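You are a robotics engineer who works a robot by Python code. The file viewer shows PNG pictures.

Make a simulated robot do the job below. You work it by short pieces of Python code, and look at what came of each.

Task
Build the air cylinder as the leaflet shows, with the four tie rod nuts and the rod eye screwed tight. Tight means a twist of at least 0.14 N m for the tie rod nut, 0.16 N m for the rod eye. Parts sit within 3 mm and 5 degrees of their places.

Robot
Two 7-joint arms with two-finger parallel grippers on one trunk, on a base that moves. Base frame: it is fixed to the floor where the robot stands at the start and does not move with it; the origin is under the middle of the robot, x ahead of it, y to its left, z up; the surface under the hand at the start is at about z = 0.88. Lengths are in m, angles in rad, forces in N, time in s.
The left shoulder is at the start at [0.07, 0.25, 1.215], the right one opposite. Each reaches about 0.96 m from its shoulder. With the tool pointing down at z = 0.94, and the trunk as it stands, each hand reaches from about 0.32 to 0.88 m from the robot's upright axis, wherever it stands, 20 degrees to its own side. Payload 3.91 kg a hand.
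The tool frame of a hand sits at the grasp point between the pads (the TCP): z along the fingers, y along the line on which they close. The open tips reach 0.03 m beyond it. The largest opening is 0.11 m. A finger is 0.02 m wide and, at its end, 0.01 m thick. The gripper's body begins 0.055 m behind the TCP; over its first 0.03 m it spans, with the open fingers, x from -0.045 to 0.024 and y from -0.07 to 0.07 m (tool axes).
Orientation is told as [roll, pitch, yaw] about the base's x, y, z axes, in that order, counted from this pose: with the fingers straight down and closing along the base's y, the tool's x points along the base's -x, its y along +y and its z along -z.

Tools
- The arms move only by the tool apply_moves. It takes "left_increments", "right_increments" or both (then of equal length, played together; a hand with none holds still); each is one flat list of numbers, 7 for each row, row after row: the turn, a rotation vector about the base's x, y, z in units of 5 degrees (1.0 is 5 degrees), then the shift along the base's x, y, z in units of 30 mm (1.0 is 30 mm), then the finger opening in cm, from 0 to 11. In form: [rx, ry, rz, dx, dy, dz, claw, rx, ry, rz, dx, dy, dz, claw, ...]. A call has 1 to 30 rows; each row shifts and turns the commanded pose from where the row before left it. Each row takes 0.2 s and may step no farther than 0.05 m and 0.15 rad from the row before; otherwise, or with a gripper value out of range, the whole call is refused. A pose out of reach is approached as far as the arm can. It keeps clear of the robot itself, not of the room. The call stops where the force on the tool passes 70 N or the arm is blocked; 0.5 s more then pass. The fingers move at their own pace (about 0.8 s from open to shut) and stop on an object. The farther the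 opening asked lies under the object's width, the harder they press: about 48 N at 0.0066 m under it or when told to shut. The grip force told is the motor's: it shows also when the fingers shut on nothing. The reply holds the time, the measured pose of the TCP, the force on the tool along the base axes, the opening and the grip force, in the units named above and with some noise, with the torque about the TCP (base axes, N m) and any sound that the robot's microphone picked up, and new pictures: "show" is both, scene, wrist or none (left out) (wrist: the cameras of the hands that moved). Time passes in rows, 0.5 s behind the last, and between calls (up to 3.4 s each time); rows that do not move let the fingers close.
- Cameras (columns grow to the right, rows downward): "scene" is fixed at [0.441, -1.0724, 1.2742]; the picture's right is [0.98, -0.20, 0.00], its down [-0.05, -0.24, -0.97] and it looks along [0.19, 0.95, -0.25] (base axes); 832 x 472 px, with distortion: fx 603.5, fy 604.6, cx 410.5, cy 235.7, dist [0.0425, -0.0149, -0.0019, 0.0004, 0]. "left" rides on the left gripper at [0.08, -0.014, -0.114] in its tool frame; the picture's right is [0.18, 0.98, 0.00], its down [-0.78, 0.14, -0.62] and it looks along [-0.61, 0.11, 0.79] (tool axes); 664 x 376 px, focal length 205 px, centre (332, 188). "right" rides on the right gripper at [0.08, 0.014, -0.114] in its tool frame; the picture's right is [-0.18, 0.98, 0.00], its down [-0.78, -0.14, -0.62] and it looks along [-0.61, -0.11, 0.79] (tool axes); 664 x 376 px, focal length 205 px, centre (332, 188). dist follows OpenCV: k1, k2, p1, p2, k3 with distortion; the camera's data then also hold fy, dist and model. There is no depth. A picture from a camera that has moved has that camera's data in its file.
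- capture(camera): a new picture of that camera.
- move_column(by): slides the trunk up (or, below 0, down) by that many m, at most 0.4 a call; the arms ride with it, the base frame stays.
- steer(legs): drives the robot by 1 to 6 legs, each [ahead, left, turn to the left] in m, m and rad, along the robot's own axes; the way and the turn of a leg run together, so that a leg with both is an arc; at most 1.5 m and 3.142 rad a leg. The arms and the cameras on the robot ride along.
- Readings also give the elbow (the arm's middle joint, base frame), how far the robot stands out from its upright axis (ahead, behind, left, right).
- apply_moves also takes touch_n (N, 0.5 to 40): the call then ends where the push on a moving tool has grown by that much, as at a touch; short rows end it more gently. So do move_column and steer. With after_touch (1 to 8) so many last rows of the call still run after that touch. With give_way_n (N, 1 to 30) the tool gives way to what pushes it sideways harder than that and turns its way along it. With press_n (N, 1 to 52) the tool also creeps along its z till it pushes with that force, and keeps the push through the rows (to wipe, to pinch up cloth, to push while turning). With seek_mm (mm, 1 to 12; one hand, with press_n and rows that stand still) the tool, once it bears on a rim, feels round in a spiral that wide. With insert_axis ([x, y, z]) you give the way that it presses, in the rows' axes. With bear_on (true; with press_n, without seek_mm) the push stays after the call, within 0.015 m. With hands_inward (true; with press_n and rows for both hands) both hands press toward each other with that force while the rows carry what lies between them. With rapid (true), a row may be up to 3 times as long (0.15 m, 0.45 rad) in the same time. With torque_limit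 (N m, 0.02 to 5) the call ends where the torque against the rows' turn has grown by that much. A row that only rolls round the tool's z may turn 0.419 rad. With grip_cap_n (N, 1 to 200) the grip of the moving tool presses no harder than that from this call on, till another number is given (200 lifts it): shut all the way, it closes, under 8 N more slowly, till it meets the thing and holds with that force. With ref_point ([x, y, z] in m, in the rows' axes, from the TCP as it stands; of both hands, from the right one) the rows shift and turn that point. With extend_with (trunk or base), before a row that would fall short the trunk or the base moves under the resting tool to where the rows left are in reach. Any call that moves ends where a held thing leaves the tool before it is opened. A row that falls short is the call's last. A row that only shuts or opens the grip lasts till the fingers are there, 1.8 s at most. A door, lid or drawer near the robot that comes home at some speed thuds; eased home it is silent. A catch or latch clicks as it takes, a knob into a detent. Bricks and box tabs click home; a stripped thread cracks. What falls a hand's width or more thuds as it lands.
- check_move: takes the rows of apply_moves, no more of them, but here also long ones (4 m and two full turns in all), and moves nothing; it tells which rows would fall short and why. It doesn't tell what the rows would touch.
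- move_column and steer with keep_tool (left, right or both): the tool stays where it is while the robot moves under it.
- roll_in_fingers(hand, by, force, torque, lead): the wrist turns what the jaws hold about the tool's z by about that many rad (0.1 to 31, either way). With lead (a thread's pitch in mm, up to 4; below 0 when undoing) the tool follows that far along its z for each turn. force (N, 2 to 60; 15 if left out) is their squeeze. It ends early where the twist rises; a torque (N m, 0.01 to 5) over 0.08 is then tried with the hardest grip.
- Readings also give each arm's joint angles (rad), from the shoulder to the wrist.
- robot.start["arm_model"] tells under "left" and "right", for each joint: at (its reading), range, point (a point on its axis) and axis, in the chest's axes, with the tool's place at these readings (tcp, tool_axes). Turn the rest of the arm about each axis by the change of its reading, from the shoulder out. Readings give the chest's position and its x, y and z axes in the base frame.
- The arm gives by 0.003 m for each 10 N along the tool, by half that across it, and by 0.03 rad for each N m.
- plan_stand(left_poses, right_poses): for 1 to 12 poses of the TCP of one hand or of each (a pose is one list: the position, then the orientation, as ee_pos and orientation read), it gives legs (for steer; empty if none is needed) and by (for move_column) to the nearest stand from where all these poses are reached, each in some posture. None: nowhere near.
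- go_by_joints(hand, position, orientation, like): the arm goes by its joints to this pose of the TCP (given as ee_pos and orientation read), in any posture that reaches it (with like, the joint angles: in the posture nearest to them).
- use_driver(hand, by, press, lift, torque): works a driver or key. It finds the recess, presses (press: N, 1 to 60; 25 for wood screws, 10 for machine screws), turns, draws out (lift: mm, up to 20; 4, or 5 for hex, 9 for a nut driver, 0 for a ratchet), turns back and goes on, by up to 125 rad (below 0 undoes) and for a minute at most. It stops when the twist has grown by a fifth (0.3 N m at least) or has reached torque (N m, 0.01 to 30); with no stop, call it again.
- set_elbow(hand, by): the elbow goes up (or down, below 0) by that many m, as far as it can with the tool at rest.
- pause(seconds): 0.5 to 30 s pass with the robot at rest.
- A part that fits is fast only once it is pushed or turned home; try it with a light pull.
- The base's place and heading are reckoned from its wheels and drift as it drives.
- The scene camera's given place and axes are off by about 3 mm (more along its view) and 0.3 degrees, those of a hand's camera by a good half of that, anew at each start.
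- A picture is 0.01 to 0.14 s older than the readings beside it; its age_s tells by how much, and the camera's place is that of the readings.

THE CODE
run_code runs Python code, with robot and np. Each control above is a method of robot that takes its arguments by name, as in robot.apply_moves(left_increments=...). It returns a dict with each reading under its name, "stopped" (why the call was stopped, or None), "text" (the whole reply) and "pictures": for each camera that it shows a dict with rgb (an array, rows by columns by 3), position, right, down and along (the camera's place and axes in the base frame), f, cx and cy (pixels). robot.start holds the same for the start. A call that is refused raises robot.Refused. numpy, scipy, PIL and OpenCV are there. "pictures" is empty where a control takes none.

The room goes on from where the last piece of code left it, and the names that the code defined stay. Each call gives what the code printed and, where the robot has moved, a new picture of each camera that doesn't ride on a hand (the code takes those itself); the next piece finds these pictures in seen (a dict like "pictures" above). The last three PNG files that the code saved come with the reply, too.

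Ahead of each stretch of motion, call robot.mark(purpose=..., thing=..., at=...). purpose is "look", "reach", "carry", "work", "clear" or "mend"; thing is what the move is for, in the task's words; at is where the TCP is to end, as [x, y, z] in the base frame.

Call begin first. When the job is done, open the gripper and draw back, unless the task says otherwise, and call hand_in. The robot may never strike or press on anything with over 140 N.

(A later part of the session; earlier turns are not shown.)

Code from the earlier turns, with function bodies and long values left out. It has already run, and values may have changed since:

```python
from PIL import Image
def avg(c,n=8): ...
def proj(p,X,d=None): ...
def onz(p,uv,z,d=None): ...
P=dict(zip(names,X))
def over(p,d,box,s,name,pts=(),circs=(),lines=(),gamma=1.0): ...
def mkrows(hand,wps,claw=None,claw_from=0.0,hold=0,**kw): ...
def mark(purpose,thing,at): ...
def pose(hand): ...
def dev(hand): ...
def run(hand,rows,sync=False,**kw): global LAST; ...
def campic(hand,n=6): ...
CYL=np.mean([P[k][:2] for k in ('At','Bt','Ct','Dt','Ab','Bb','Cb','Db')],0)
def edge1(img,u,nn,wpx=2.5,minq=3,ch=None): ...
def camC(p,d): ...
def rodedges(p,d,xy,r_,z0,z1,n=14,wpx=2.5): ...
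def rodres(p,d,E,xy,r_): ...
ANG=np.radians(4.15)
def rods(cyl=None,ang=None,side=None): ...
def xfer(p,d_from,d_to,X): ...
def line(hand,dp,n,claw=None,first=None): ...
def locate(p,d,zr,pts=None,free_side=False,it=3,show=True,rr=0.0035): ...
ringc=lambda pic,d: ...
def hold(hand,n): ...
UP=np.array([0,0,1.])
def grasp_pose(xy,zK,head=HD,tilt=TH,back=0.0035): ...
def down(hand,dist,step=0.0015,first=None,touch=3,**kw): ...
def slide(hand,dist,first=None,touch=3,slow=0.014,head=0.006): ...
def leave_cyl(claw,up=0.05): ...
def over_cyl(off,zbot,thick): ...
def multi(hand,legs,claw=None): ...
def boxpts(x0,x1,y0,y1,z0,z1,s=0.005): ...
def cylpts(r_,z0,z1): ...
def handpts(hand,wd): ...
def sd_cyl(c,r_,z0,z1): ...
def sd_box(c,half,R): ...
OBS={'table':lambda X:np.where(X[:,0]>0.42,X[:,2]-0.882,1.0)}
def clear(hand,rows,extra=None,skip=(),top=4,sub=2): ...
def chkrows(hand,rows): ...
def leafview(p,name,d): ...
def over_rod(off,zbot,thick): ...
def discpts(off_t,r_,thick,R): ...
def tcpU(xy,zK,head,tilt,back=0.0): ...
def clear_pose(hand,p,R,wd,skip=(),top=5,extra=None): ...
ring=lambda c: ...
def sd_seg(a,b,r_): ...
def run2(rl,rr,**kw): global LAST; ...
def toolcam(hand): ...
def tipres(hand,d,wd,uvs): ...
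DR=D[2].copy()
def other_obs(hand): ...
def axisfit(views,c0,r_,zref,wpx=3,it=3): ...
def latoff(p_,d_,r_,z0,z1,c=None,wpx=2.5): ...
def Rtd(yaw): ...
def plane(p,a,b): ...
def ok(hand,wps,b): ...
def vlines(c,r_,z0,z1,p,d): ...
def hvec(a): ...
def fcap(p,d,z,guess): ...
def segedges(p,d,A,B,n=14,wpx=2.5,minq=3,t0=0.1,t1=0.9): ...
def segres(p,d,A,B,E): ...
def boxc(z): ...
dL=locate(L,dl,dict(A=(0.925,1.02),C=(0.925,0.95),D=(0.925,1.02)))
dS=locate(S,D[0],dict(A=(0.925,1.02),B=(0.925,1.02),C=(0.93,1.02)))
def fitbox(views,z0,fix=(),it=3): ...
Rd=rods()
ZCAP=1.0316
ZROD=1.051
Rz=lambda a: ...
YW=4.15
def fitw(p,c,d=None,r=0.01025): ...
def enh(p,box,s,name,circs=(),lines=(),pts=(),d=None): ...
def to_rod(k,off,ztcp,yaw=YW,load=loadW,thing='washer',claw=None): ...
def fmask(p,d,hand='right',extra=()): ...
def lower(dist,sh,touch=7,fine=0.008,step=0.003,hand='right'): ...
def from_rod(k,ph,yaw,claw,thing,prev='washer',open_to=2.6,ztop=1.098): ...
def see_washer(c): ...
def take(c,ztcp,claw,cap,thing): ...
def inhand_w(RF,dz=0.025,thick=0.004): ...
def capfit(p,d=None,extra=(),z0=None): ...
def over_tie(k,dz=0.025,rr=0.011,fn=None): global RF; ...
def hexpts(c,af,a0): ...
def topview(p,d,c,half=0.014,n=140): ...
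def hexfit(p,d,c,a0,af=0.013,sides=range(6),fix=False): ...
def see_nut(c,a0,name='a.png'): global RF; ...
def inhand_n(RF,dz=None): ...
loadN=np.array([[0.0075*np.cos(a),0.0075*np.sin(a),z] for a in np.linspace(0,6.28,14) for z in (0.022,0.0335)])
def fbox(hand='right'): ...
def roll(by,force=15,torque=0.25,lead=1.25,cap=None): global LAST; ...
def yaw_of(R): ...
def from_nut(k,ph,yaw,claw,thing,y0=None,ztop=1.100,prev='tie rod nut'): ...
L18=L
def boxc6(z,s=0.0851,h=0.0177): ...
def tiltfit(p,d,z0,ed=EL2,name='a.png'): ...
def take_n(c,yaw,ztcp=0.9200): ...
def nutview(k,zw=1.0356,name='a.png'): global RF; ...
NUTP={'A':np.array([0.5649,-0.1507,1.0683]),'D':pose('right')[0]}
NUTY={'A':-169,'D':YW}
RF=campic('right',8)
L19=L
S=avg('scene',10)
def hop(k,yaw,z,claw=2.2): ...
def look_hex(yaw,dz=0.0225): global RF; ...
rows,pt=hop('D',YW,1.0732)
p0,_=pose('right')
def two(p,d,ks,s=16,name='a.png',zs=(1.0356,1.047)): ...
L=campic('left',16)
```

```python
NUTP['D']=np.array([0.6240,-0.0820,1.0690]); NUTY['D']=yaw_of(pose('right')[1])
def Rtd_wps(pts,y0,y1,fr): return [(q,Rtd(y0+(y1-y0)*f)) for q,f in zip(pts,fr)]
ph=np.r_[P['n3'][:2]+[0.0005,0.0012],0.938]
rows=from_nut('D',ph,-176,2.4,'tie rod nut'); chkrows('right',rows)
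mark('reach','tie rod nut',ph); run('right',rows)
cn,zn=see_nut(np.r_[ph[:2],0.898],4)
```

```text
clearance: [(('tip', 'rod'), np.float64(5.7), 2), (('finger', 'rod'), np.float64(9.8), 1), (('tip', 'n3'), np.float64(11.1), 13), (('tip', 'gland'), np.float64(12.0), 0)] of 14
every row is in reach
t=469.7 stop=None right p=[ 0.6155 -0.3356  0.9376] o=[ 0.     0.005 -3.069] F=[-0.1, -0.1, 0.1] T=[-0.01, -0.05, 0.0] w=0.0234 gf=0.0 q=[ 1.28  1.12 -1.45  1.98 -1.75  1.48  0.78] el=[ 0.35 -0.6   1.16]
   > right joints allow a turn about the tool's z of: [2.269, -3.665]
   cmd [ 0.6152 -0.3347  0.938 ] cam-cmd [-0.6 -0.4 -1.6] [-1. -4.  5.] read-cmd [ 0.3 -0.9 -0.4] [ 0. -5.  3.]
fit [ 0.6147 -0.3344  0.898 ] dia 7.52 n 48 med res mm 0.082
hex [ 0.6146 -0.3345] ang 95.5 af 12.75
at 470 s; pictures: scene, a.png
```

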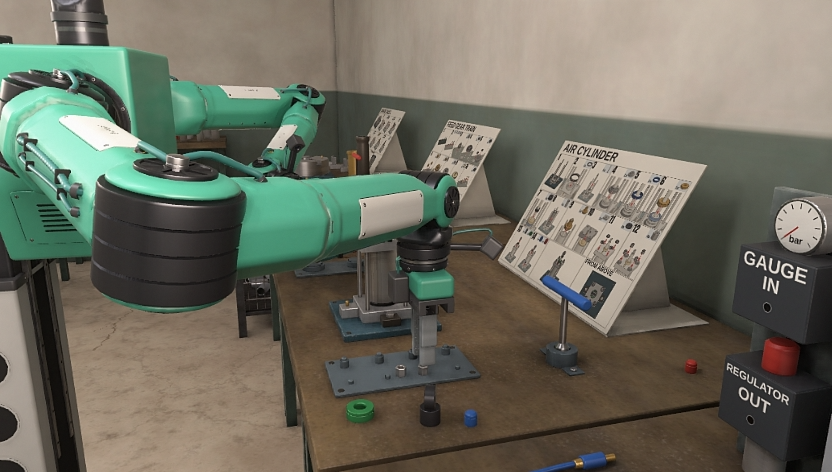

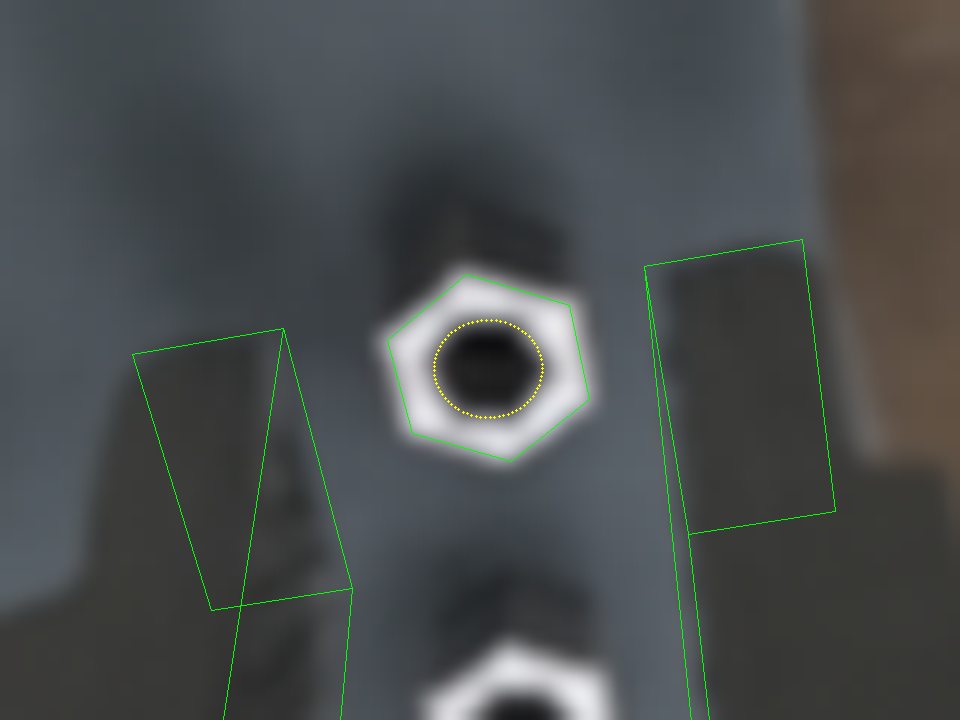

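```python
def to_rod2(k,pxy,y0,y1,ztcp=ZROD+0.004+0.0334,load=loadN):
    p0,_=pose('right'); pt=np.r_[pxy,ztcp]; zt=ztcp+0.022
    if k in 'AB': pts=[p0+UP*0.03,(p0+UP*0.03+np.r_[pt[0],pt[1]-0.062,zt-0.012])/2+UP*0.02,np.r_[pt[0],pt[1]-0.062,zt-0.008],np.r_[pt[:2],zt+0.004],pt]; fr=(0.04,0.42,0.78,1,1)
    else:
        sx=-1 if k=='C' else 1
        pts=[p0+UP*0.03,np.r_[pt[0]+sx*0.012,-0.225,zt-0.004],np.r_[pt[0]+sx*0.016,-0.14,zt+0.012],np.r_[pt[:2],zt+0.006],pt]; fr=(0.04,0.6,0.9,1,1)
    rows=mkrows('right',Rtd_wps(pts,y0,y1,fr),v=0.036,w=0.142,blend=0.022); clear('right',rows,extra=load,skip=('table','tray'))
    return rows,pt
take_n(cn,-175); OBS.pop('n3')
rows,pt=to_rod2('B',np.array([0.6284,-0.1459]),-175,YW); chkrows('right',rows)
mark('carry','tie rod nut',pt); run('right',rows)
def sideviews(nc,k):
    global L,S
    L=campic('left',8); S=avg('scene',12); p0,R0_=pose('right'); ya=np.arctan2(R0_[1,1],R0_[0,1])
    u,v=proj(L,np.r_[Rd[k],1.055],dL)[0]
    over(L,dL,(u-30,v-35,u+30,v+30),14,'b.png',lines=fbox()+[hexpts(nc-UP*0.0114,0.013,ya)]+vlines(nc,0.004,1.04,1.051,L,dL))
    u,v=proj(S,np.r_[Rd[k],1.055],dS)[0]
    over(S,dS,(u-17,v-20,u+18,v+20),24,'c.png',lines=[hexpts(nc-UP*0.0114,0.013,ya)]+vlines(nc,0.004,1.04,1.051,S,dS)+fbox()[:2])
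nc=nutview('B'); sideviews(nc,'B')
```

```text
t=470.8 stop=None right p=[ 0.6156 -0.3349  0.9205] o=[ 0.     0.003 -3.055] F=[0.1, -0.2, 0.1] T=[-0.02, 0.03, -0.01] w=0.0234 gf=0.0 q=[ 1.25  1.11 -1.46  1.96 -1.77  1.46  0.77] el=[ 0.35 -0.6   1.16]
   > right joints allow a turn about the tool's z of: [2.269, -3.665]
   cmd [ 0.6153 -0.3342  0.92  ] cam-cmd [ 1.1 -1.2  0.5] [ 2. -4. -0.] read-cmd [ 0.3 -0.7  0.5] [ 0. -3. -1.]
t=472.1 stop=None right p=[ 0.616  -0.335   0.9203] o=[-0.002  0.005 -3.055] F=[0.6, 0.1, 0.4] T=[0.02, 0.02, -0.01] w=0.0125 gf=16.7 q=[ 1.25  1.11 -1.46  1.96 -1.77  1.46  0.77] el=[ 0.35 -0.6   1.16]
   > right joints allow a turn about the tool's z of: [2.269, -3.665]
   cmd [ 0.6153 -0.3342  0.92  ] cam-cmd [ 1.5 -1.3  0.4] [ 4. -5. -0.] read-cmd [ 0.7 -0.8  0.3] [ 2. -5. -1.]
clearance: [(('load', 'tieB'), np.float64(4.9), 24), (('tip', 'tieB'), np.float64(7.9), 24), (('tip', 'n2'), np.float64(13.1), 0), (('finger', 'rod'), np.float64(14.9), 24)] of 25
every row is in reach
t=477.5 stop=None right p=[ 0.6271 -0.1463  1.0886] o=[0.004 0.005 0.079] F=[0.2, -0.2, -0.6] T=[0.02, -0.02, -0.02] w=0.0124 gf=16.8 q=[ 1.61  0.69 -1.43  1.93 -1.48  1.71 -1.97] el=[ 0.49 -0.48  1.23]
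   > right joints allow a turn about the tool's z of: [4.887, -0.873]
   cmd [ 0.6284 -0.1459  1.0884] cam-cmd [ 0.6  0.5 -0.1] [3. 2. 7.] read-cmd [-1.3 -0.4  0.2] [4. 5. 7.]
lateral (+ = rod left of the nut in the picture) (np.float64(0.73), np.float64(8.78), 16)
at 477 s; pictures: scene, a.png, b.png, c.png
```

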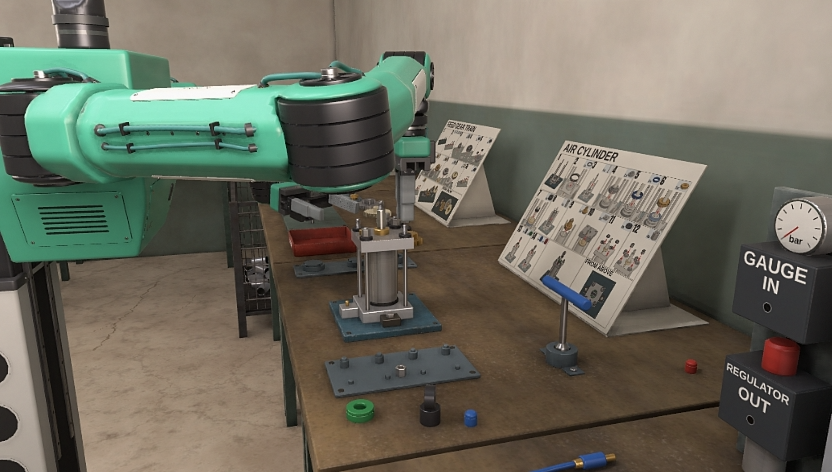

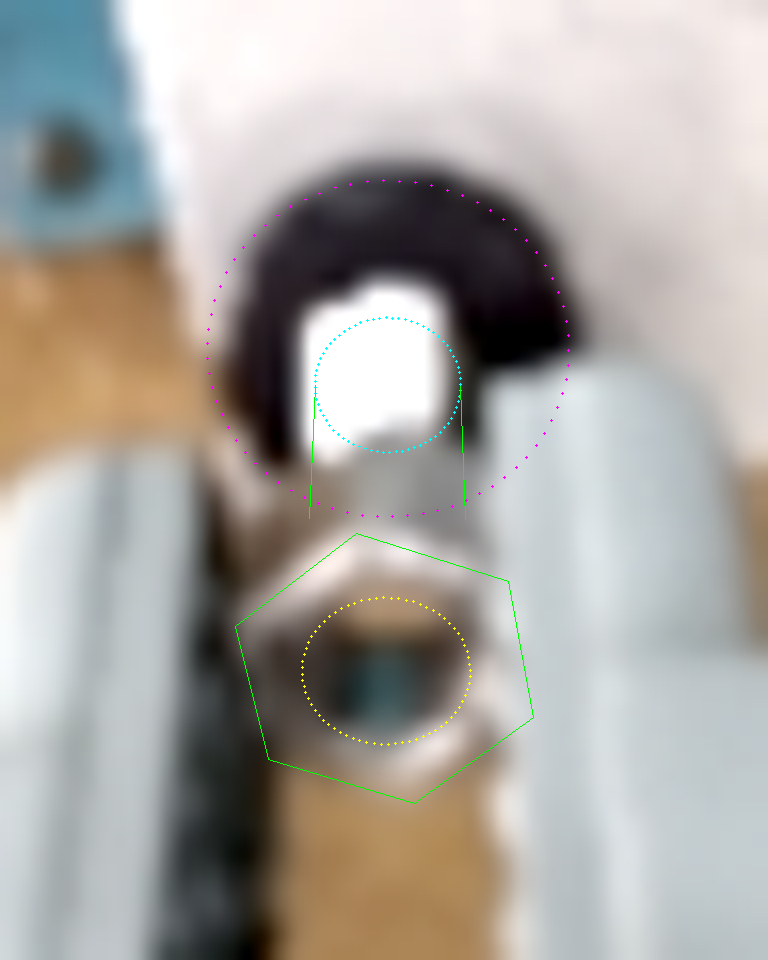

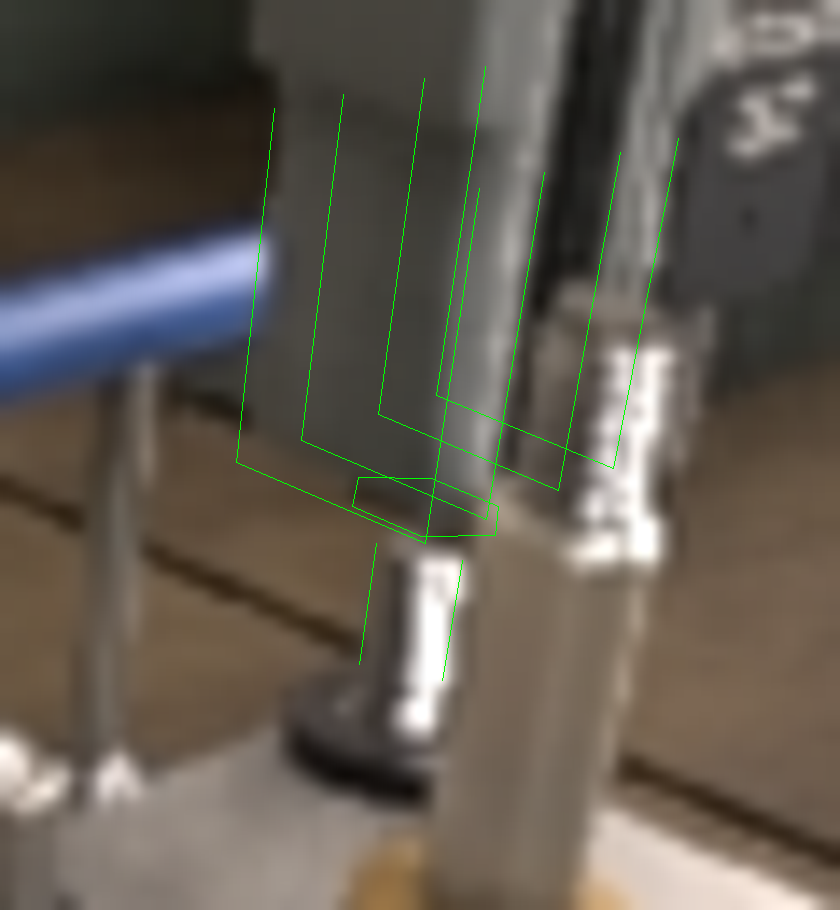

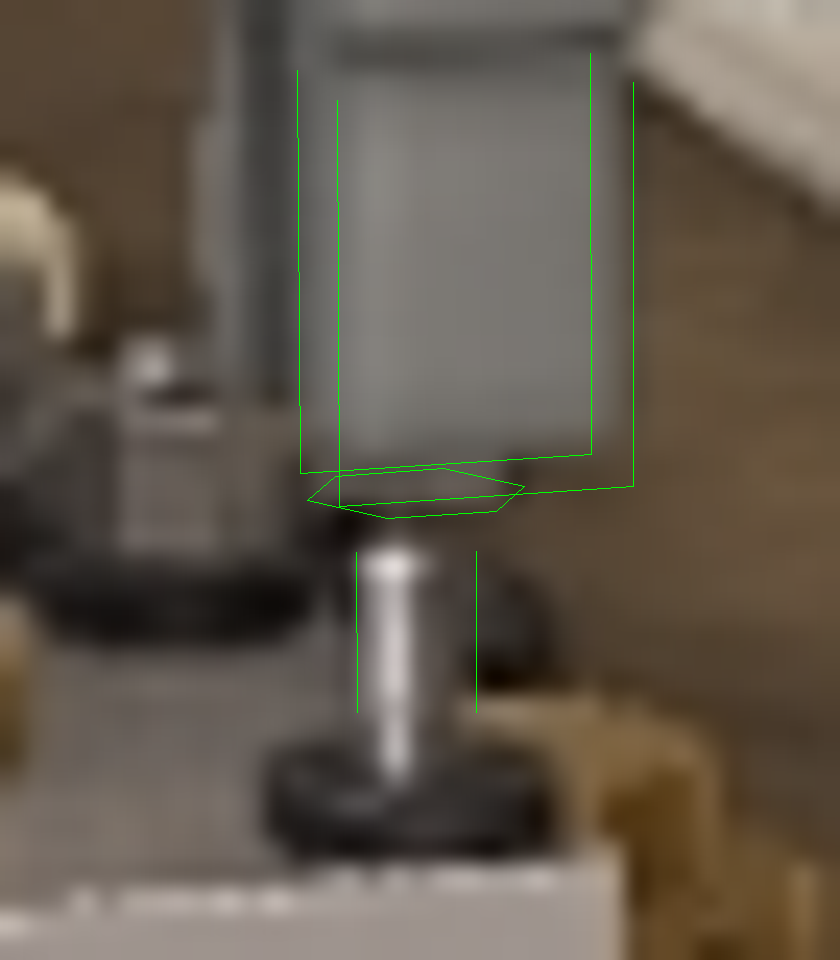

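```python
p0,_=pose('right'); mark('carry','tie rod nut',p0+np.array([-0.0006,0,-0.0145]))
lower(0.018,[-0.0006,0.0],touch=3,fine=0.018)
p0,_=pose('right')
if p0[2]<1.0765:
    mark('work','tie rod nut',p0-UP*0.0046)
    roll(23.4,torque=0.22)
    NUTP['B']=pose('right')[0]; NUTY['B']=yaw_of(pose('right')[1])
    L=campic('left',10)
    zt3=tiltfit(L,dL,np.r_[CYL,ZCAP,ANG,0,0])
```

```text
t=480.5 stop=stopped in row 13 (right hand): the force on the tool changed by as much as was asked; the commanded pose now lies on the row's line, as far along as the tool got right p=[ 0.628  -0.1458  1.0755] o=[0.004 0.006 0.079] F=[-1.2, -0.6, -0.7] T=[-0.04, 0.02, 0.0] w=0.0124 gf=16.5 q=[ 1.58  0.69 -1.44  1.94 -1.51  1.7  -1.97] el=[ 0.49 -0.49  1.22]
   > right joints allow a turn about the tool's z of: [4.887, -0.873]
   > stopped in row 13 (right hand): the force on the tool changed by as much as was asked; the commanded pose now lies on the row's line, as far along as the tool got
   cmd [ 0.6278 -0.1459  1.0704] cam-cmd [-0.2  0.2  3.6] [3. 5. 8.] read-cmd [0.2 0.1 5.1] [4. 6. 7.]
   resynced [ 0.6278 -0.1458  1.0747]
   went down 13.7 mm; cmd [ 0.6278 -0.1459  1.0747]
t=545.7 stop=None right p=[ 0.6291 -0.1445  1.0722] o=[ 0.016 -0.006  1.798] F=[-0.2, 0.1, -0.3] T=[0.0, 0.02, -0.01] w=0.0208 gf=0.1 q=[ 1.33  0.62 -1.13  1.93 -1.65  1.92  2.59] el=[ 0.5  -0.47  1.14]
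   > fingers rolled: 23.387
   > strokes: 8
{'stopped': None, 'time_s': 545.7, 'fingers rolled': 23.387, 'strokes': 8}
[ 0.6293 -0.1446  1.0714] {'left': 7.0, 'right': 2.08}
tilt deg [-0.09 -0.38] heights mm {'A': np.float64(-0.53), 'B': np.float64(-0.12), 'C': np.float64(-0.66), 'D': np.float64(-0.25)} centre -0.39 [-0.14, -0.1, 0.21, 0.0, -0.0, -0.18, -0.01, 0.0, -0.02]
at 546 s; pictures: scene, a.png
```

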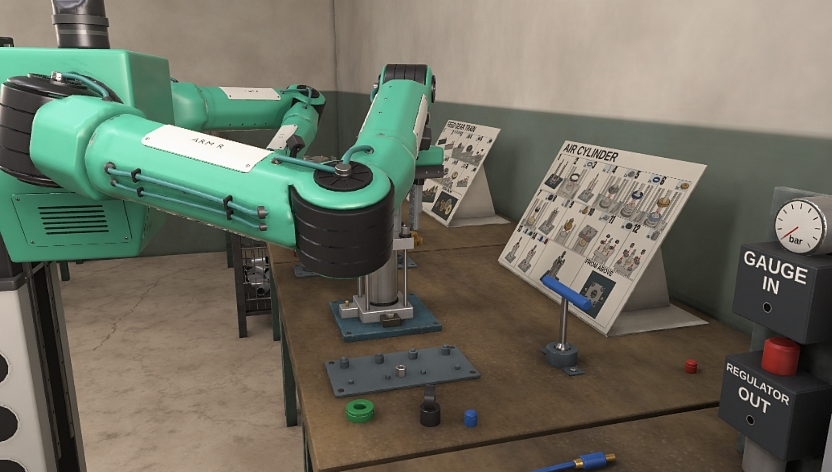

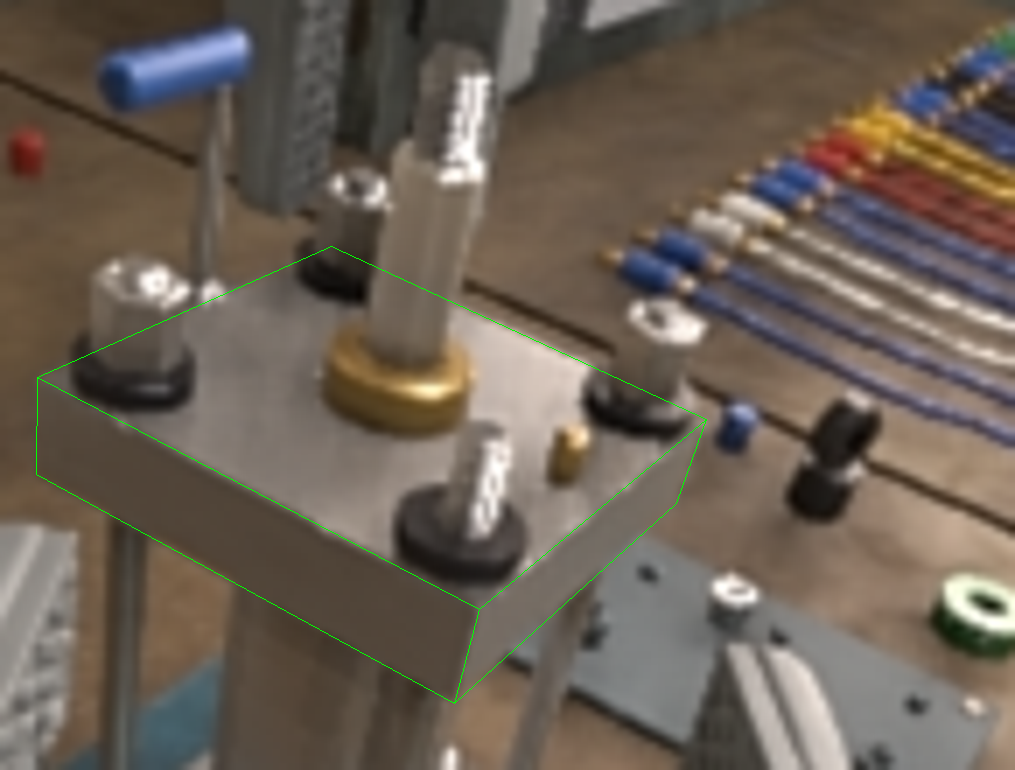

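```python
L20=L; two(L,dL,'BD',s=20,name='b.png')
ph=np.r_[P['n2'][:2]+[0.0003,0.0012],0.938]
rows=from_nut('B',ph,-181,2.4,'tie rod nut'); chkrows('right',rows)
mark('reach','tie rod nut',ph); run('right',rows)
cn,zn=see_nut(np.r_[ph[:2],0.898],-1)
```

```text
clearance: [(('tip', 'n2'), np.float64(11.1), 12), (('tip', 'gland'), np.float64(15.7), 0), (('finger', 'rod'), np.float64(17.2), 0), (('tip', 'rod'), np.float64(18.6), 0)] of 13
every row is in reach
t=549.5 stop=None right p=[ 0.5827 -0.335   0.9386] o=[-0.005 -0.001  3.128] F=[0.1, -0.8, -0.4] T=[0.04, 0.0, 0.04] w=0.0236 gf=0.1 q=[ 1.27  1.18 -1.46  2.07 -1.75  1.48  0.92] el=[ 0.33 -0.61  1.17]
   > right joints allow a turn about the tool's z of: [2.094, -3.84]
   cmd [ 0.5844 -0.3336  0.938 ] cam-cmd [-1.4 -1.3 -1.1] [7. 0. 4.] read-cmd [-1.7 -1.4  0.6] [5. 1. 4.]
fit [ 0.5855 -0.3336  0.898 ] dia 7.54 n 48 med res mm 0.071
hex [ 0.5854 -0.3337] ang 93.8 af 12.67
at 549 s; pictures: scene, b.png, a.png
```

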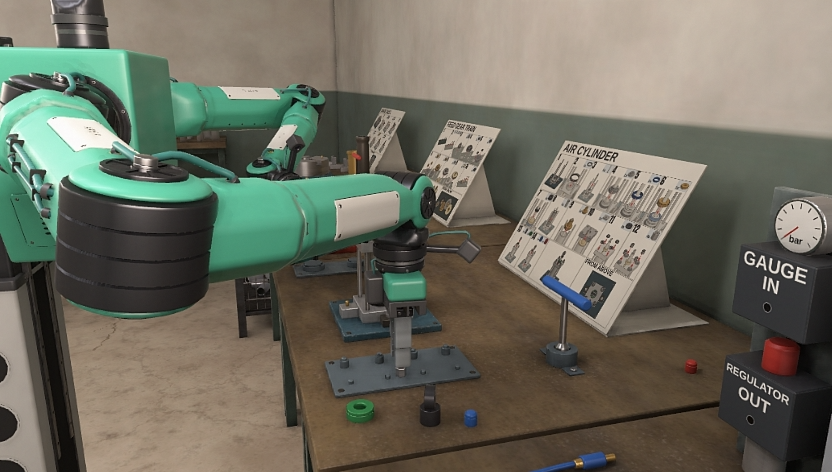

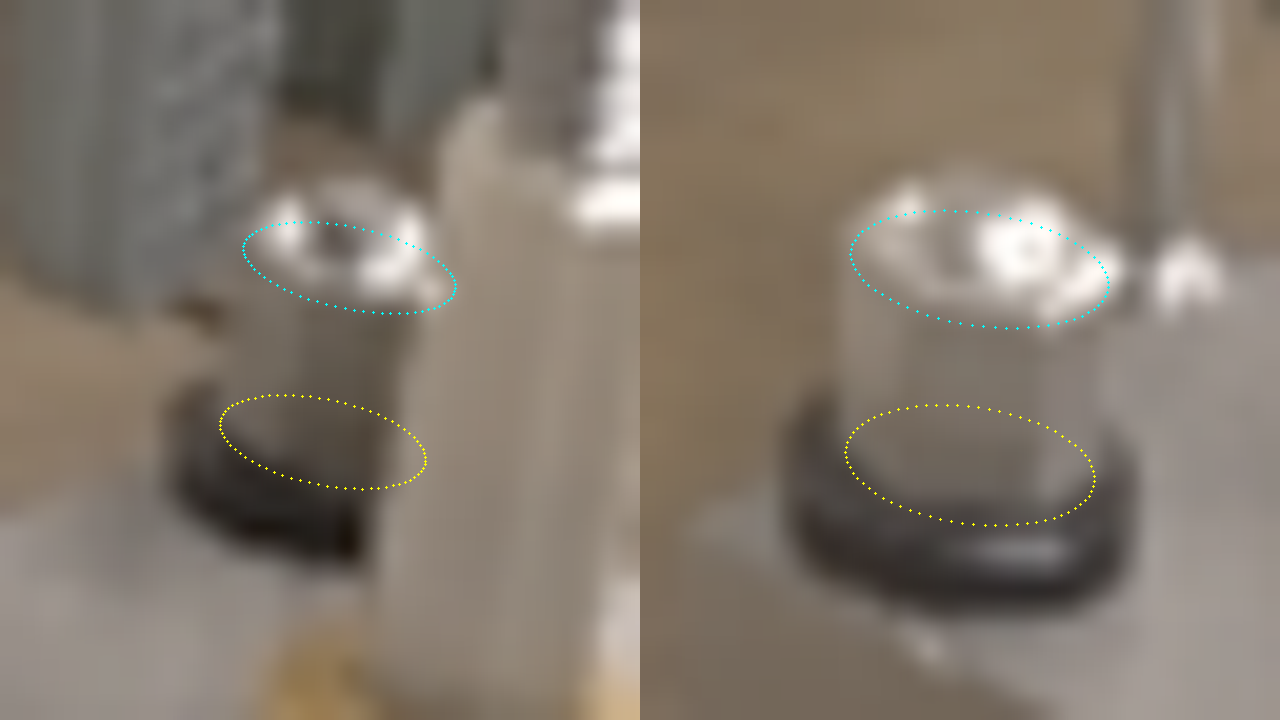

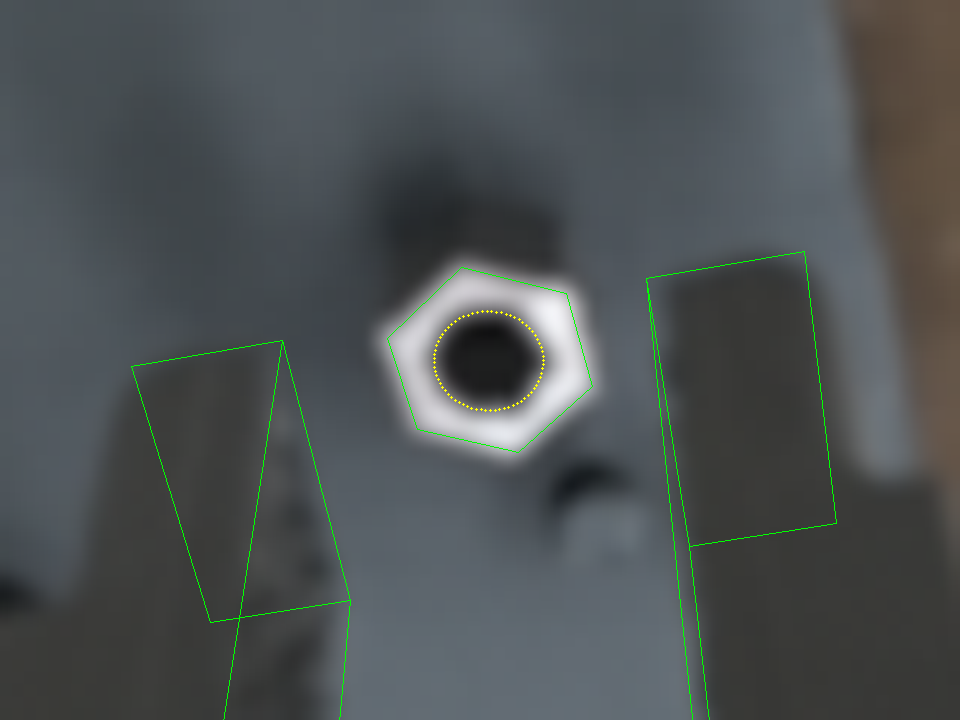

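```python
u,v=proj(RF,cn,DR)[0]; pin=onz(RF,(int(u-40)+600/12,int(v-30)+532/12),0.8905,DR); print(pin,(Rtd(-176).T@(pin-cn)*1000).round(1))
OBS['pin2']=sd_cyl(pin,0.003,0.885,0.8905); cl=clear_pose('right',np.r_[cn[:2],0.92],Rtd(-176),0.024,skip=('n2','table')); print(cl)
if cl[0][0]>1.5:
    take_n(cn,-176); OBS.pop('n2')
    rows,pt=to_rod2('C',np.array([0.5597,-0.0864]),-176,YW); chkrows('right',rows)
    mark('carry','tie rod nut',pt); run('right',rows)
    nc=nutview('C'); sideviews(nc,'C')
```

```text
[ 0.5661 -0.3381  0.8905] [-19.7   3.2   7.5]
[(10.8, 'tip', 'pin2'), (23.0, 'tip', 'post3'), (23.7, 'finger', 'post3'), (28.4, 'finger', 'pin2'), (74.5, 'palm', 'post3')]
t=550.6 stop=None right p=[ 0.5852 -0.3348  0.9194] o=[-0.008 -0.003 -3.07 ] F=[-0.3, -0.2, -0.4] T=[0.0, -0.01, -0.01] w=0.0236 gf=0.0 q=[ 1.25  1.16 -1.47  2.05 -1.77  1.45  0.82] el=[ 0.34 -0.61  1.16]
   > right joints allow a turn about the tool's z of: [2.094, -3.84]
   cmd [ 0.5861 -0.3333  0.92  ] cam-cmd [ 0.1 -0.1 -0.9] [7. 4. 2.] read-cmd [-0.9 -1.5 -0.6] [8. 4. 2.]
t=551.9 stop=None right p=[ 0.5853 -0.3346  0.9192] o=[-0.008  0.005 -3.07 ] F=[0.0, 0.7, -0.1] T=[-0.02, 0.0, 0.0] w=0.0125 gf=16.9 q=[ 1.24  1.16 -1.47  2.05 -1.78  1.45  0.82] el=[ 0.34 -0.61  1.16]
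   > right joints allow a turn about the tool's z of: [2.094, -3.84]
   cmd [ 0.5861 -0.3333  0.92  ] cam-cmd [-0.3 -1.7 -0.9] [ 8. -0.  3.] read-cmd [-0.8 -1.3 -0.8] [ 8. -4.  2.]
clearance: [(('load', 'tieC'), np.float64(4.5), 24), (('tip', 'tieC'), np.float64(7.7), 24), (('tip', 'pin2'), np.float64(10.4), 0), (('load', 'pin2'), np.float64(10.5), 0)] of 25
every row is in reach
t=558.2 stop=None right p=[ 0.5593 -0.0893  1.0887] o=[-0.005  0.003  0.074] F=[0.3, -0.4, -0.8] T=[0.02, 0.0, 0.03] w=0.0124 gf=17.3 q=[ 1.64  0.58 -1.45  2.08 -1.44  1.69 -1.7 ] el=[ 0.51 -0.45  1.23]
   > right joints allow a turn about the tool's z of: [4.712, -1.222]
   cmd [ 0.5597 -0.0864  1.0884] cam-cmd [ 0.2 -2.  -1.5] [-4. -1.  2.] read-cmd [-0.4 -2.9  0.3] [-5.  3.  2.]
lateral (+ = rod left of the nut in the picture) (np.float64(-1.21), np.float64(9.47), 16)
at 558 s; pictures: scene, a.png, b.png, c.png
```

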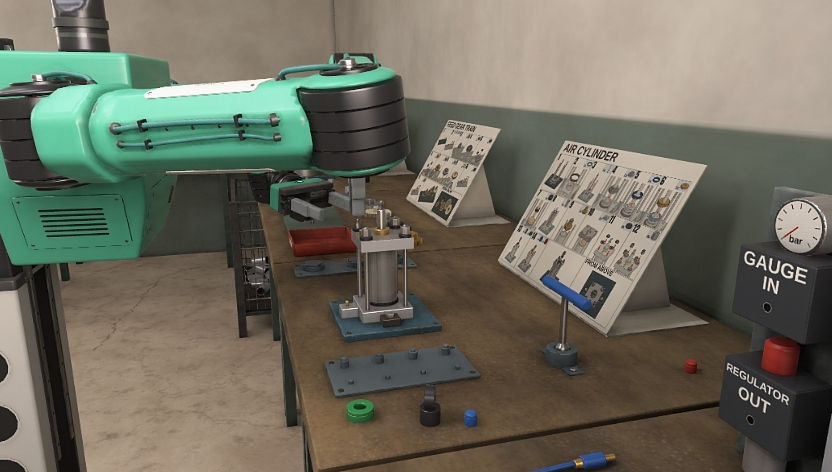

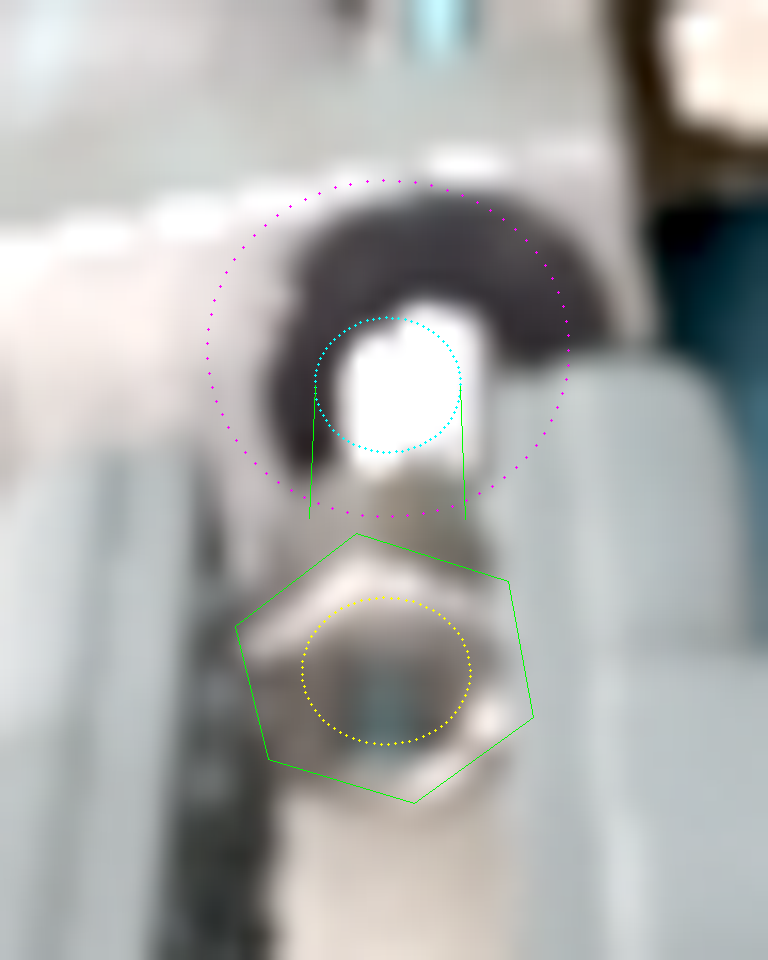

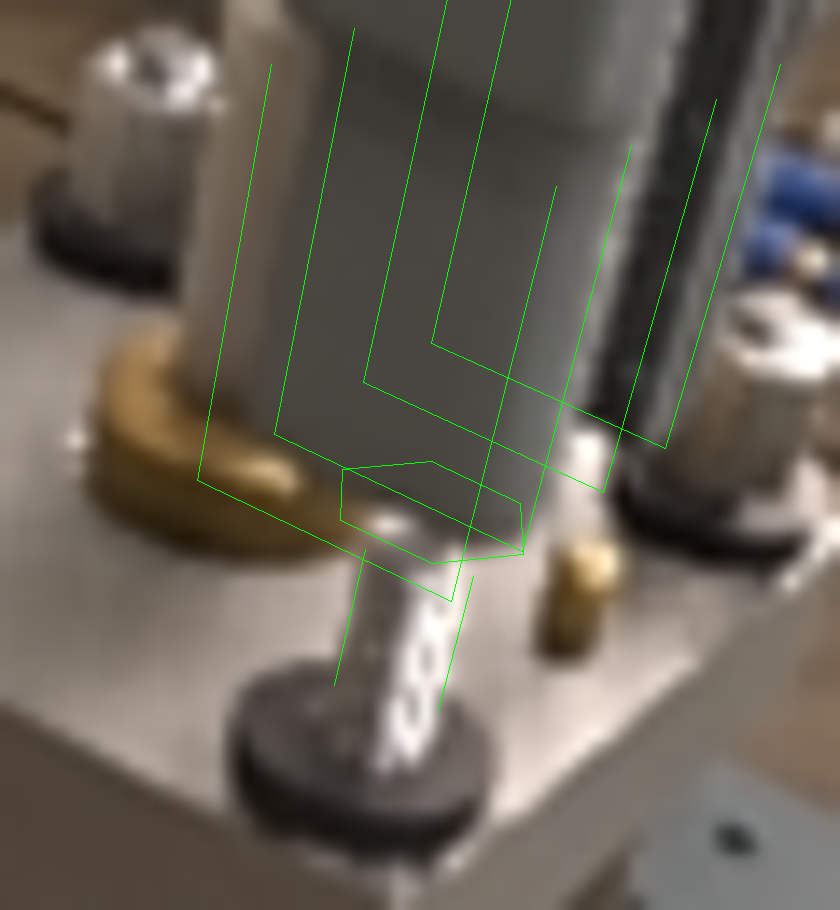

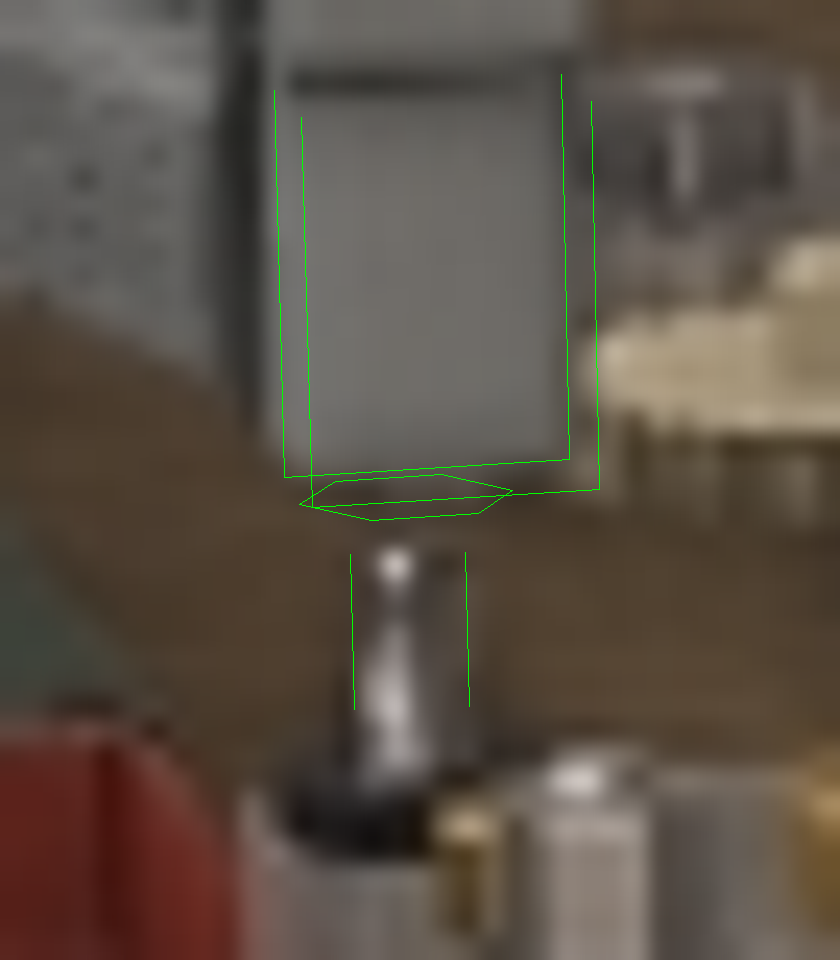

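```python
p0,_=pose('right'); mark('carry','tie rod nut',p0+np.array([0.0,0.0019,-0.0145]))
lower(0.018,[0.0,0.0019],touch=3,fine=0.018)
p0,_=pose('right')
if p0[2]<1.0765:
    mark('work','tie rod nut',p0-UP*0.0046)
    roll(23.4,torque=0.22)
    NUTP['C']=pose('right')[0]; NUTY['C']=yaw_of(pose('right')[1])
    L=campic('left',10)
    zt3=tiltfit(L,dL,np.r_[CYL,ZCAP,ANG,0,0]); two(L,dL,'CA',s=20,name='b.png')
```

```text
t=561.2 stop=stopped in row 13 (right hand): the force on the tool changed by as much as was asked; the commanded pose now lies on the row's line, as far along as the tool got right p=[ 0.5583 -0.0862  1.0727] o=[-0.005  0.003  0.074] F=[-0.2, 0.8, -1.1] T=[0.04, 0.0, -0.02] w=0.0124 gf=17.0 q=[ 1.62  0.58 -1.46  2.09 -1.47  1.67 -1.7 ] el=[ 0.51 -0.45  1.23]
   > right joints allow a turn about the tool's z of: [4.712, -1.222]
   > stopped in row 13 (right hand): the force on the tool changed by as much as was asked; the commanded pose now lies on the row's line, as far along as the tool got
   cmd [ 0.5597 -0.0845  1.0704] cam-cmd [-0.5 -2.7  1.4] [-6. -0.  2.] read-cmd [-1.4 -1.7  2.3] [-5.  3.  2.]
   resynced [ 0.5587 -0.0867  1.0722]
   went down 16.2 mm; cmd [ 0.5597 -0.0845  1.0722]
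t=626.3 stop=None right p=[ 0.5589 -0.086   1.0719] o=[0.005 0.001 1.981] F=[0.5, 0.3, 0.0] T=[0.01, 0.01, 0.0] w=0.0203 gf=0.1 q=[ 1.4   0.54 -1.23  2.08 -1.57  1.87  2.68] el=[ 0.52 -0.44  1.15]
   > fingers rolled: 23.213
   > strokes: 8
{'stopped': None, 'time_s': 626.3, 'fingers rolled': 23.213, 'strokes': 8}
[ 0.5594 -0.0864  1.0708] {'left': 7.0, 'right': 2.03}
tilt deg [-0.09  0.  ] heights mm {'A': np.float64(-0.12), 'B': np.float64(-0.13), 'C': np.float64(-0.22), 'D': np.float64(-0.23)} centre -0.17 [-0.0, 0.0, -0.15, 0.04, -0.01, -0.1, -0.1, 0.01, 0.06]
at 626 s; pictures: scene, a.png, b.png
```

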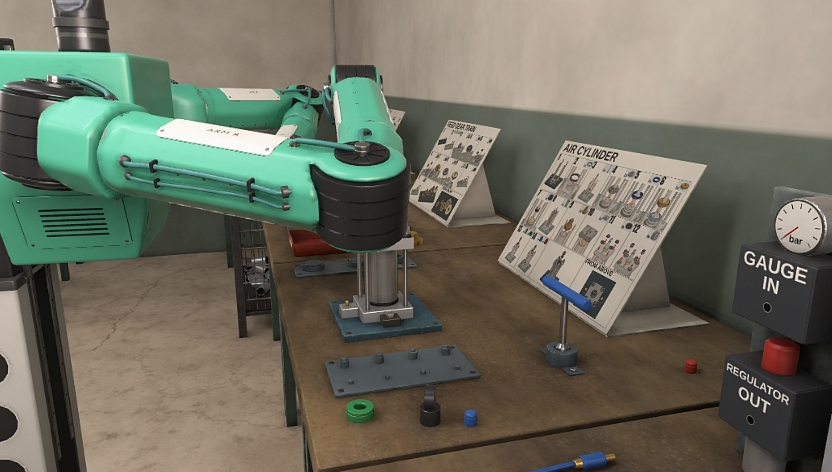

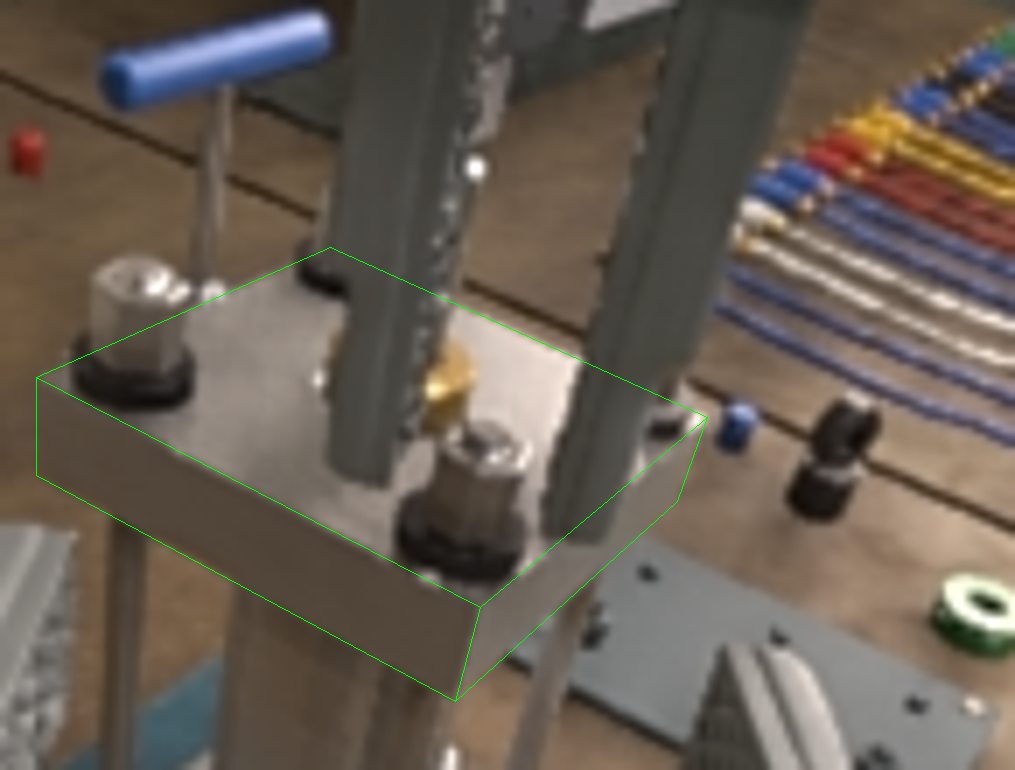

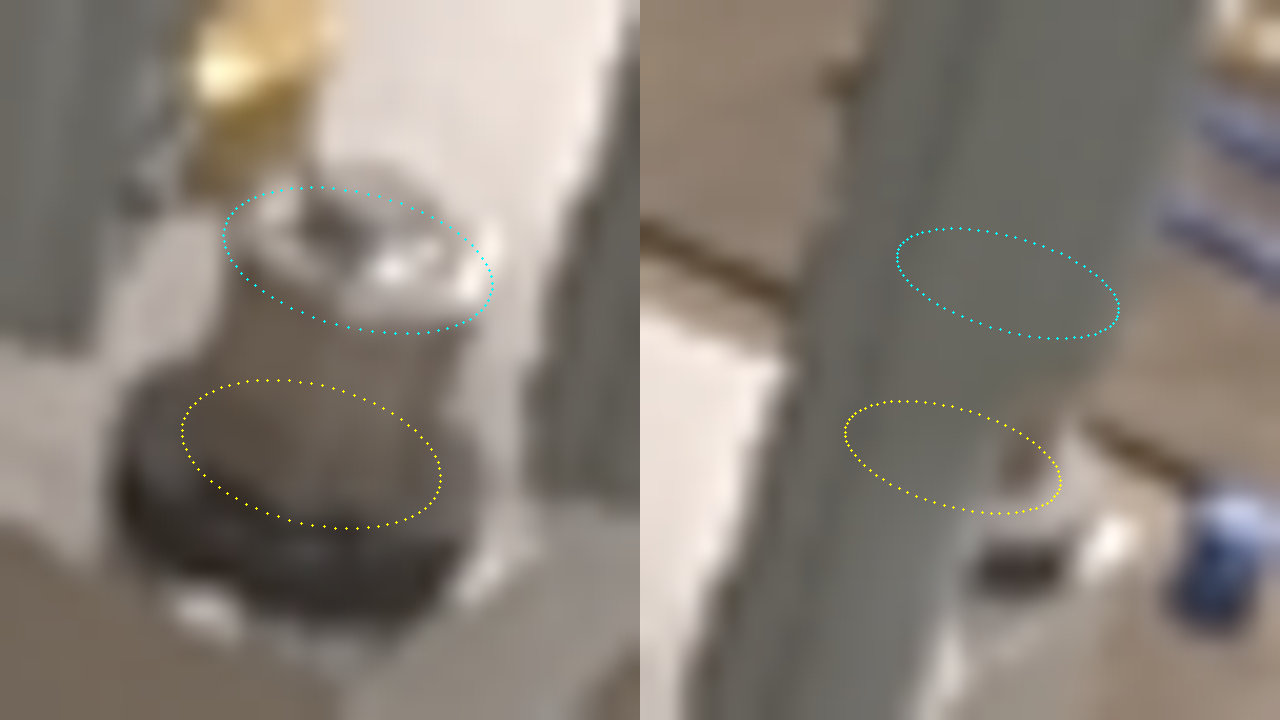

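```python
def tighten(k,yaw,z=1.0700,torque=0.25,by=14):
    global L
    rows,pt=hop(k,yaw,z); mark('reach','tie rod nut',pt); run('right',rows)
    zh=look_hex(yaw,dz=z-1.048); p0,R0_=pose('right'); off=zh[:2]-p0[:2]; turn=np.degrees(zh[2])-90-yaw
    if np.linalg.norm(off)>0.003 or abs(turn)>15: print('look first'); return
    mark('work','tie rod nut',np.r_[zh[:2],z-0.001])
    if np.linalg.norm(off)>0.0012 or abs(turn)>6: run('right',np.array([[0,0,np.clip(turn,-8,8)/5,*(0.8*off/0.03),0,1.8]]))
    roll(by,force=25,torque=torque)
    NUTP[k]=pose('right')[0]; NUTY[k]=yaw_of(pose('right')[1])
    L=campic('left',10); tiltfit(L,dL,np.r_[CYL,ZCAP,ANG,0,0],name='b.png')
print(NUTY,NUTP)
tighten('A',-73,z=1.0705)
```

```text
{'A': np.float64(47.13786538765374), 'D': np.float64(103.22417077780658), 'B': np.float64(103.00214206720861), 'C': np.float64(113.5292720215983)} {'A': array([ 0.5645, -0.1505,  1.0705]), 'D': array([ 0.624, -0.082,  1.069]), 'B': array([ 0.6293, -0.1446,  1.0714]), 'C': array([ 0.5594, -0.0864,  1.0708])}
clearance: [(('tip', 'tieC'), np.float64(7.4), 0), (('tip', 'tieA'), np.float64(7.6), 22), (('tip', 'gland'), np.float64(8.4), 23), (('finger', 'rod'), np.float64(8.5), 23)] of 24
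t=631.5 stop=None right p=[ 0.5648 -0.15    1.0693] o=[ 0.002  0.004 -1.272] F=[0.7, 1.0, -0.6] T=[-0.02, 0.01, -0.01] w=0.0216 gf=0.0 q=[ 1.52  0.74 -1.36  2.13 -1.51  1.73 -0.48] el=[ 0.48 -0.51  1.2 ]
   > right joints allow a turn about the tool's z of: [3.491, -2.443]
   cmd [ 0.5645 -0.1505  1.0705] cam-cmd [ 1.3  0.2 -1.3] [ 2. -1.  0.] read-cmd [ 0.3  0.5 -1.2] [ 4. -1.  2.]
hex [ 0.5632 -0.1504] ang 14.7 af 13.0
offset [-1.28  0.15] turn -2.3
t=632.2 stop=None right p=[ 0.5642 -0.1504  1.071 ] o=[-0.001  0.002 -1.31 ] F=[0.4, -0.3, 0.6] T=[-0.02, -0.01, -0.01] w=0.0173 gf=0.0 q=[ 1.52  0.74 -1.36  2.14 -1.5   1.73 -0.44] el=[ 0.48 -0.51  1.2 ]
   > right joints allow a turn about the tool's z of: [3.491, -2.443]
   cmd [ 0.5635 -0.1504  1.0705] cam-cmd [ 0.4  0.7 -0.6] [1. 2. 4.] read-cmd [ 0.7 -0.   0.5] [2. 1. 4.]
t=659.4 stop=the twist at the wrist rose to the torque asked for right p=[ 0.5656 -0.1512  1.0695] o=[0.    0.    1.887] F=[0.1, 0.1, -0.4] T=[0.01, -0.02, -0.01] w=0.0213 gf=0.0 q=[ 1.44  0.73 -1.26  2.14 -1.54  1.8   2.65] el=[ 0.48 -0.5   1.18]
   > fingers rolled: 6.056
   > strokes: 4
   > stopped: the twist at the wrist rose to the torque asked for
{'stopped': 'the twist at the wrist rose to the torque asked for', 'time_s': 659.4, 'fingers rolled': 6.056, 'strokes': 4}
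[ 0.5655 -0.1513  1.0696] {'left': 7.0, 'right': 2.13}
tilt deg [ 0.15 -0.59] heights mm {'A': np.float64(-0.81), 'B': np.float64(-0.14), 'C': np.float64(-0.69), 'D': np.float64(-0.02)} centre -0.42 [-0.09, -0.04, 0.1, -0.02, -0.0, -0.22, -0.11, -0.05, -0.1]
at 659 s; pictures: scene, a.png, b.png
```

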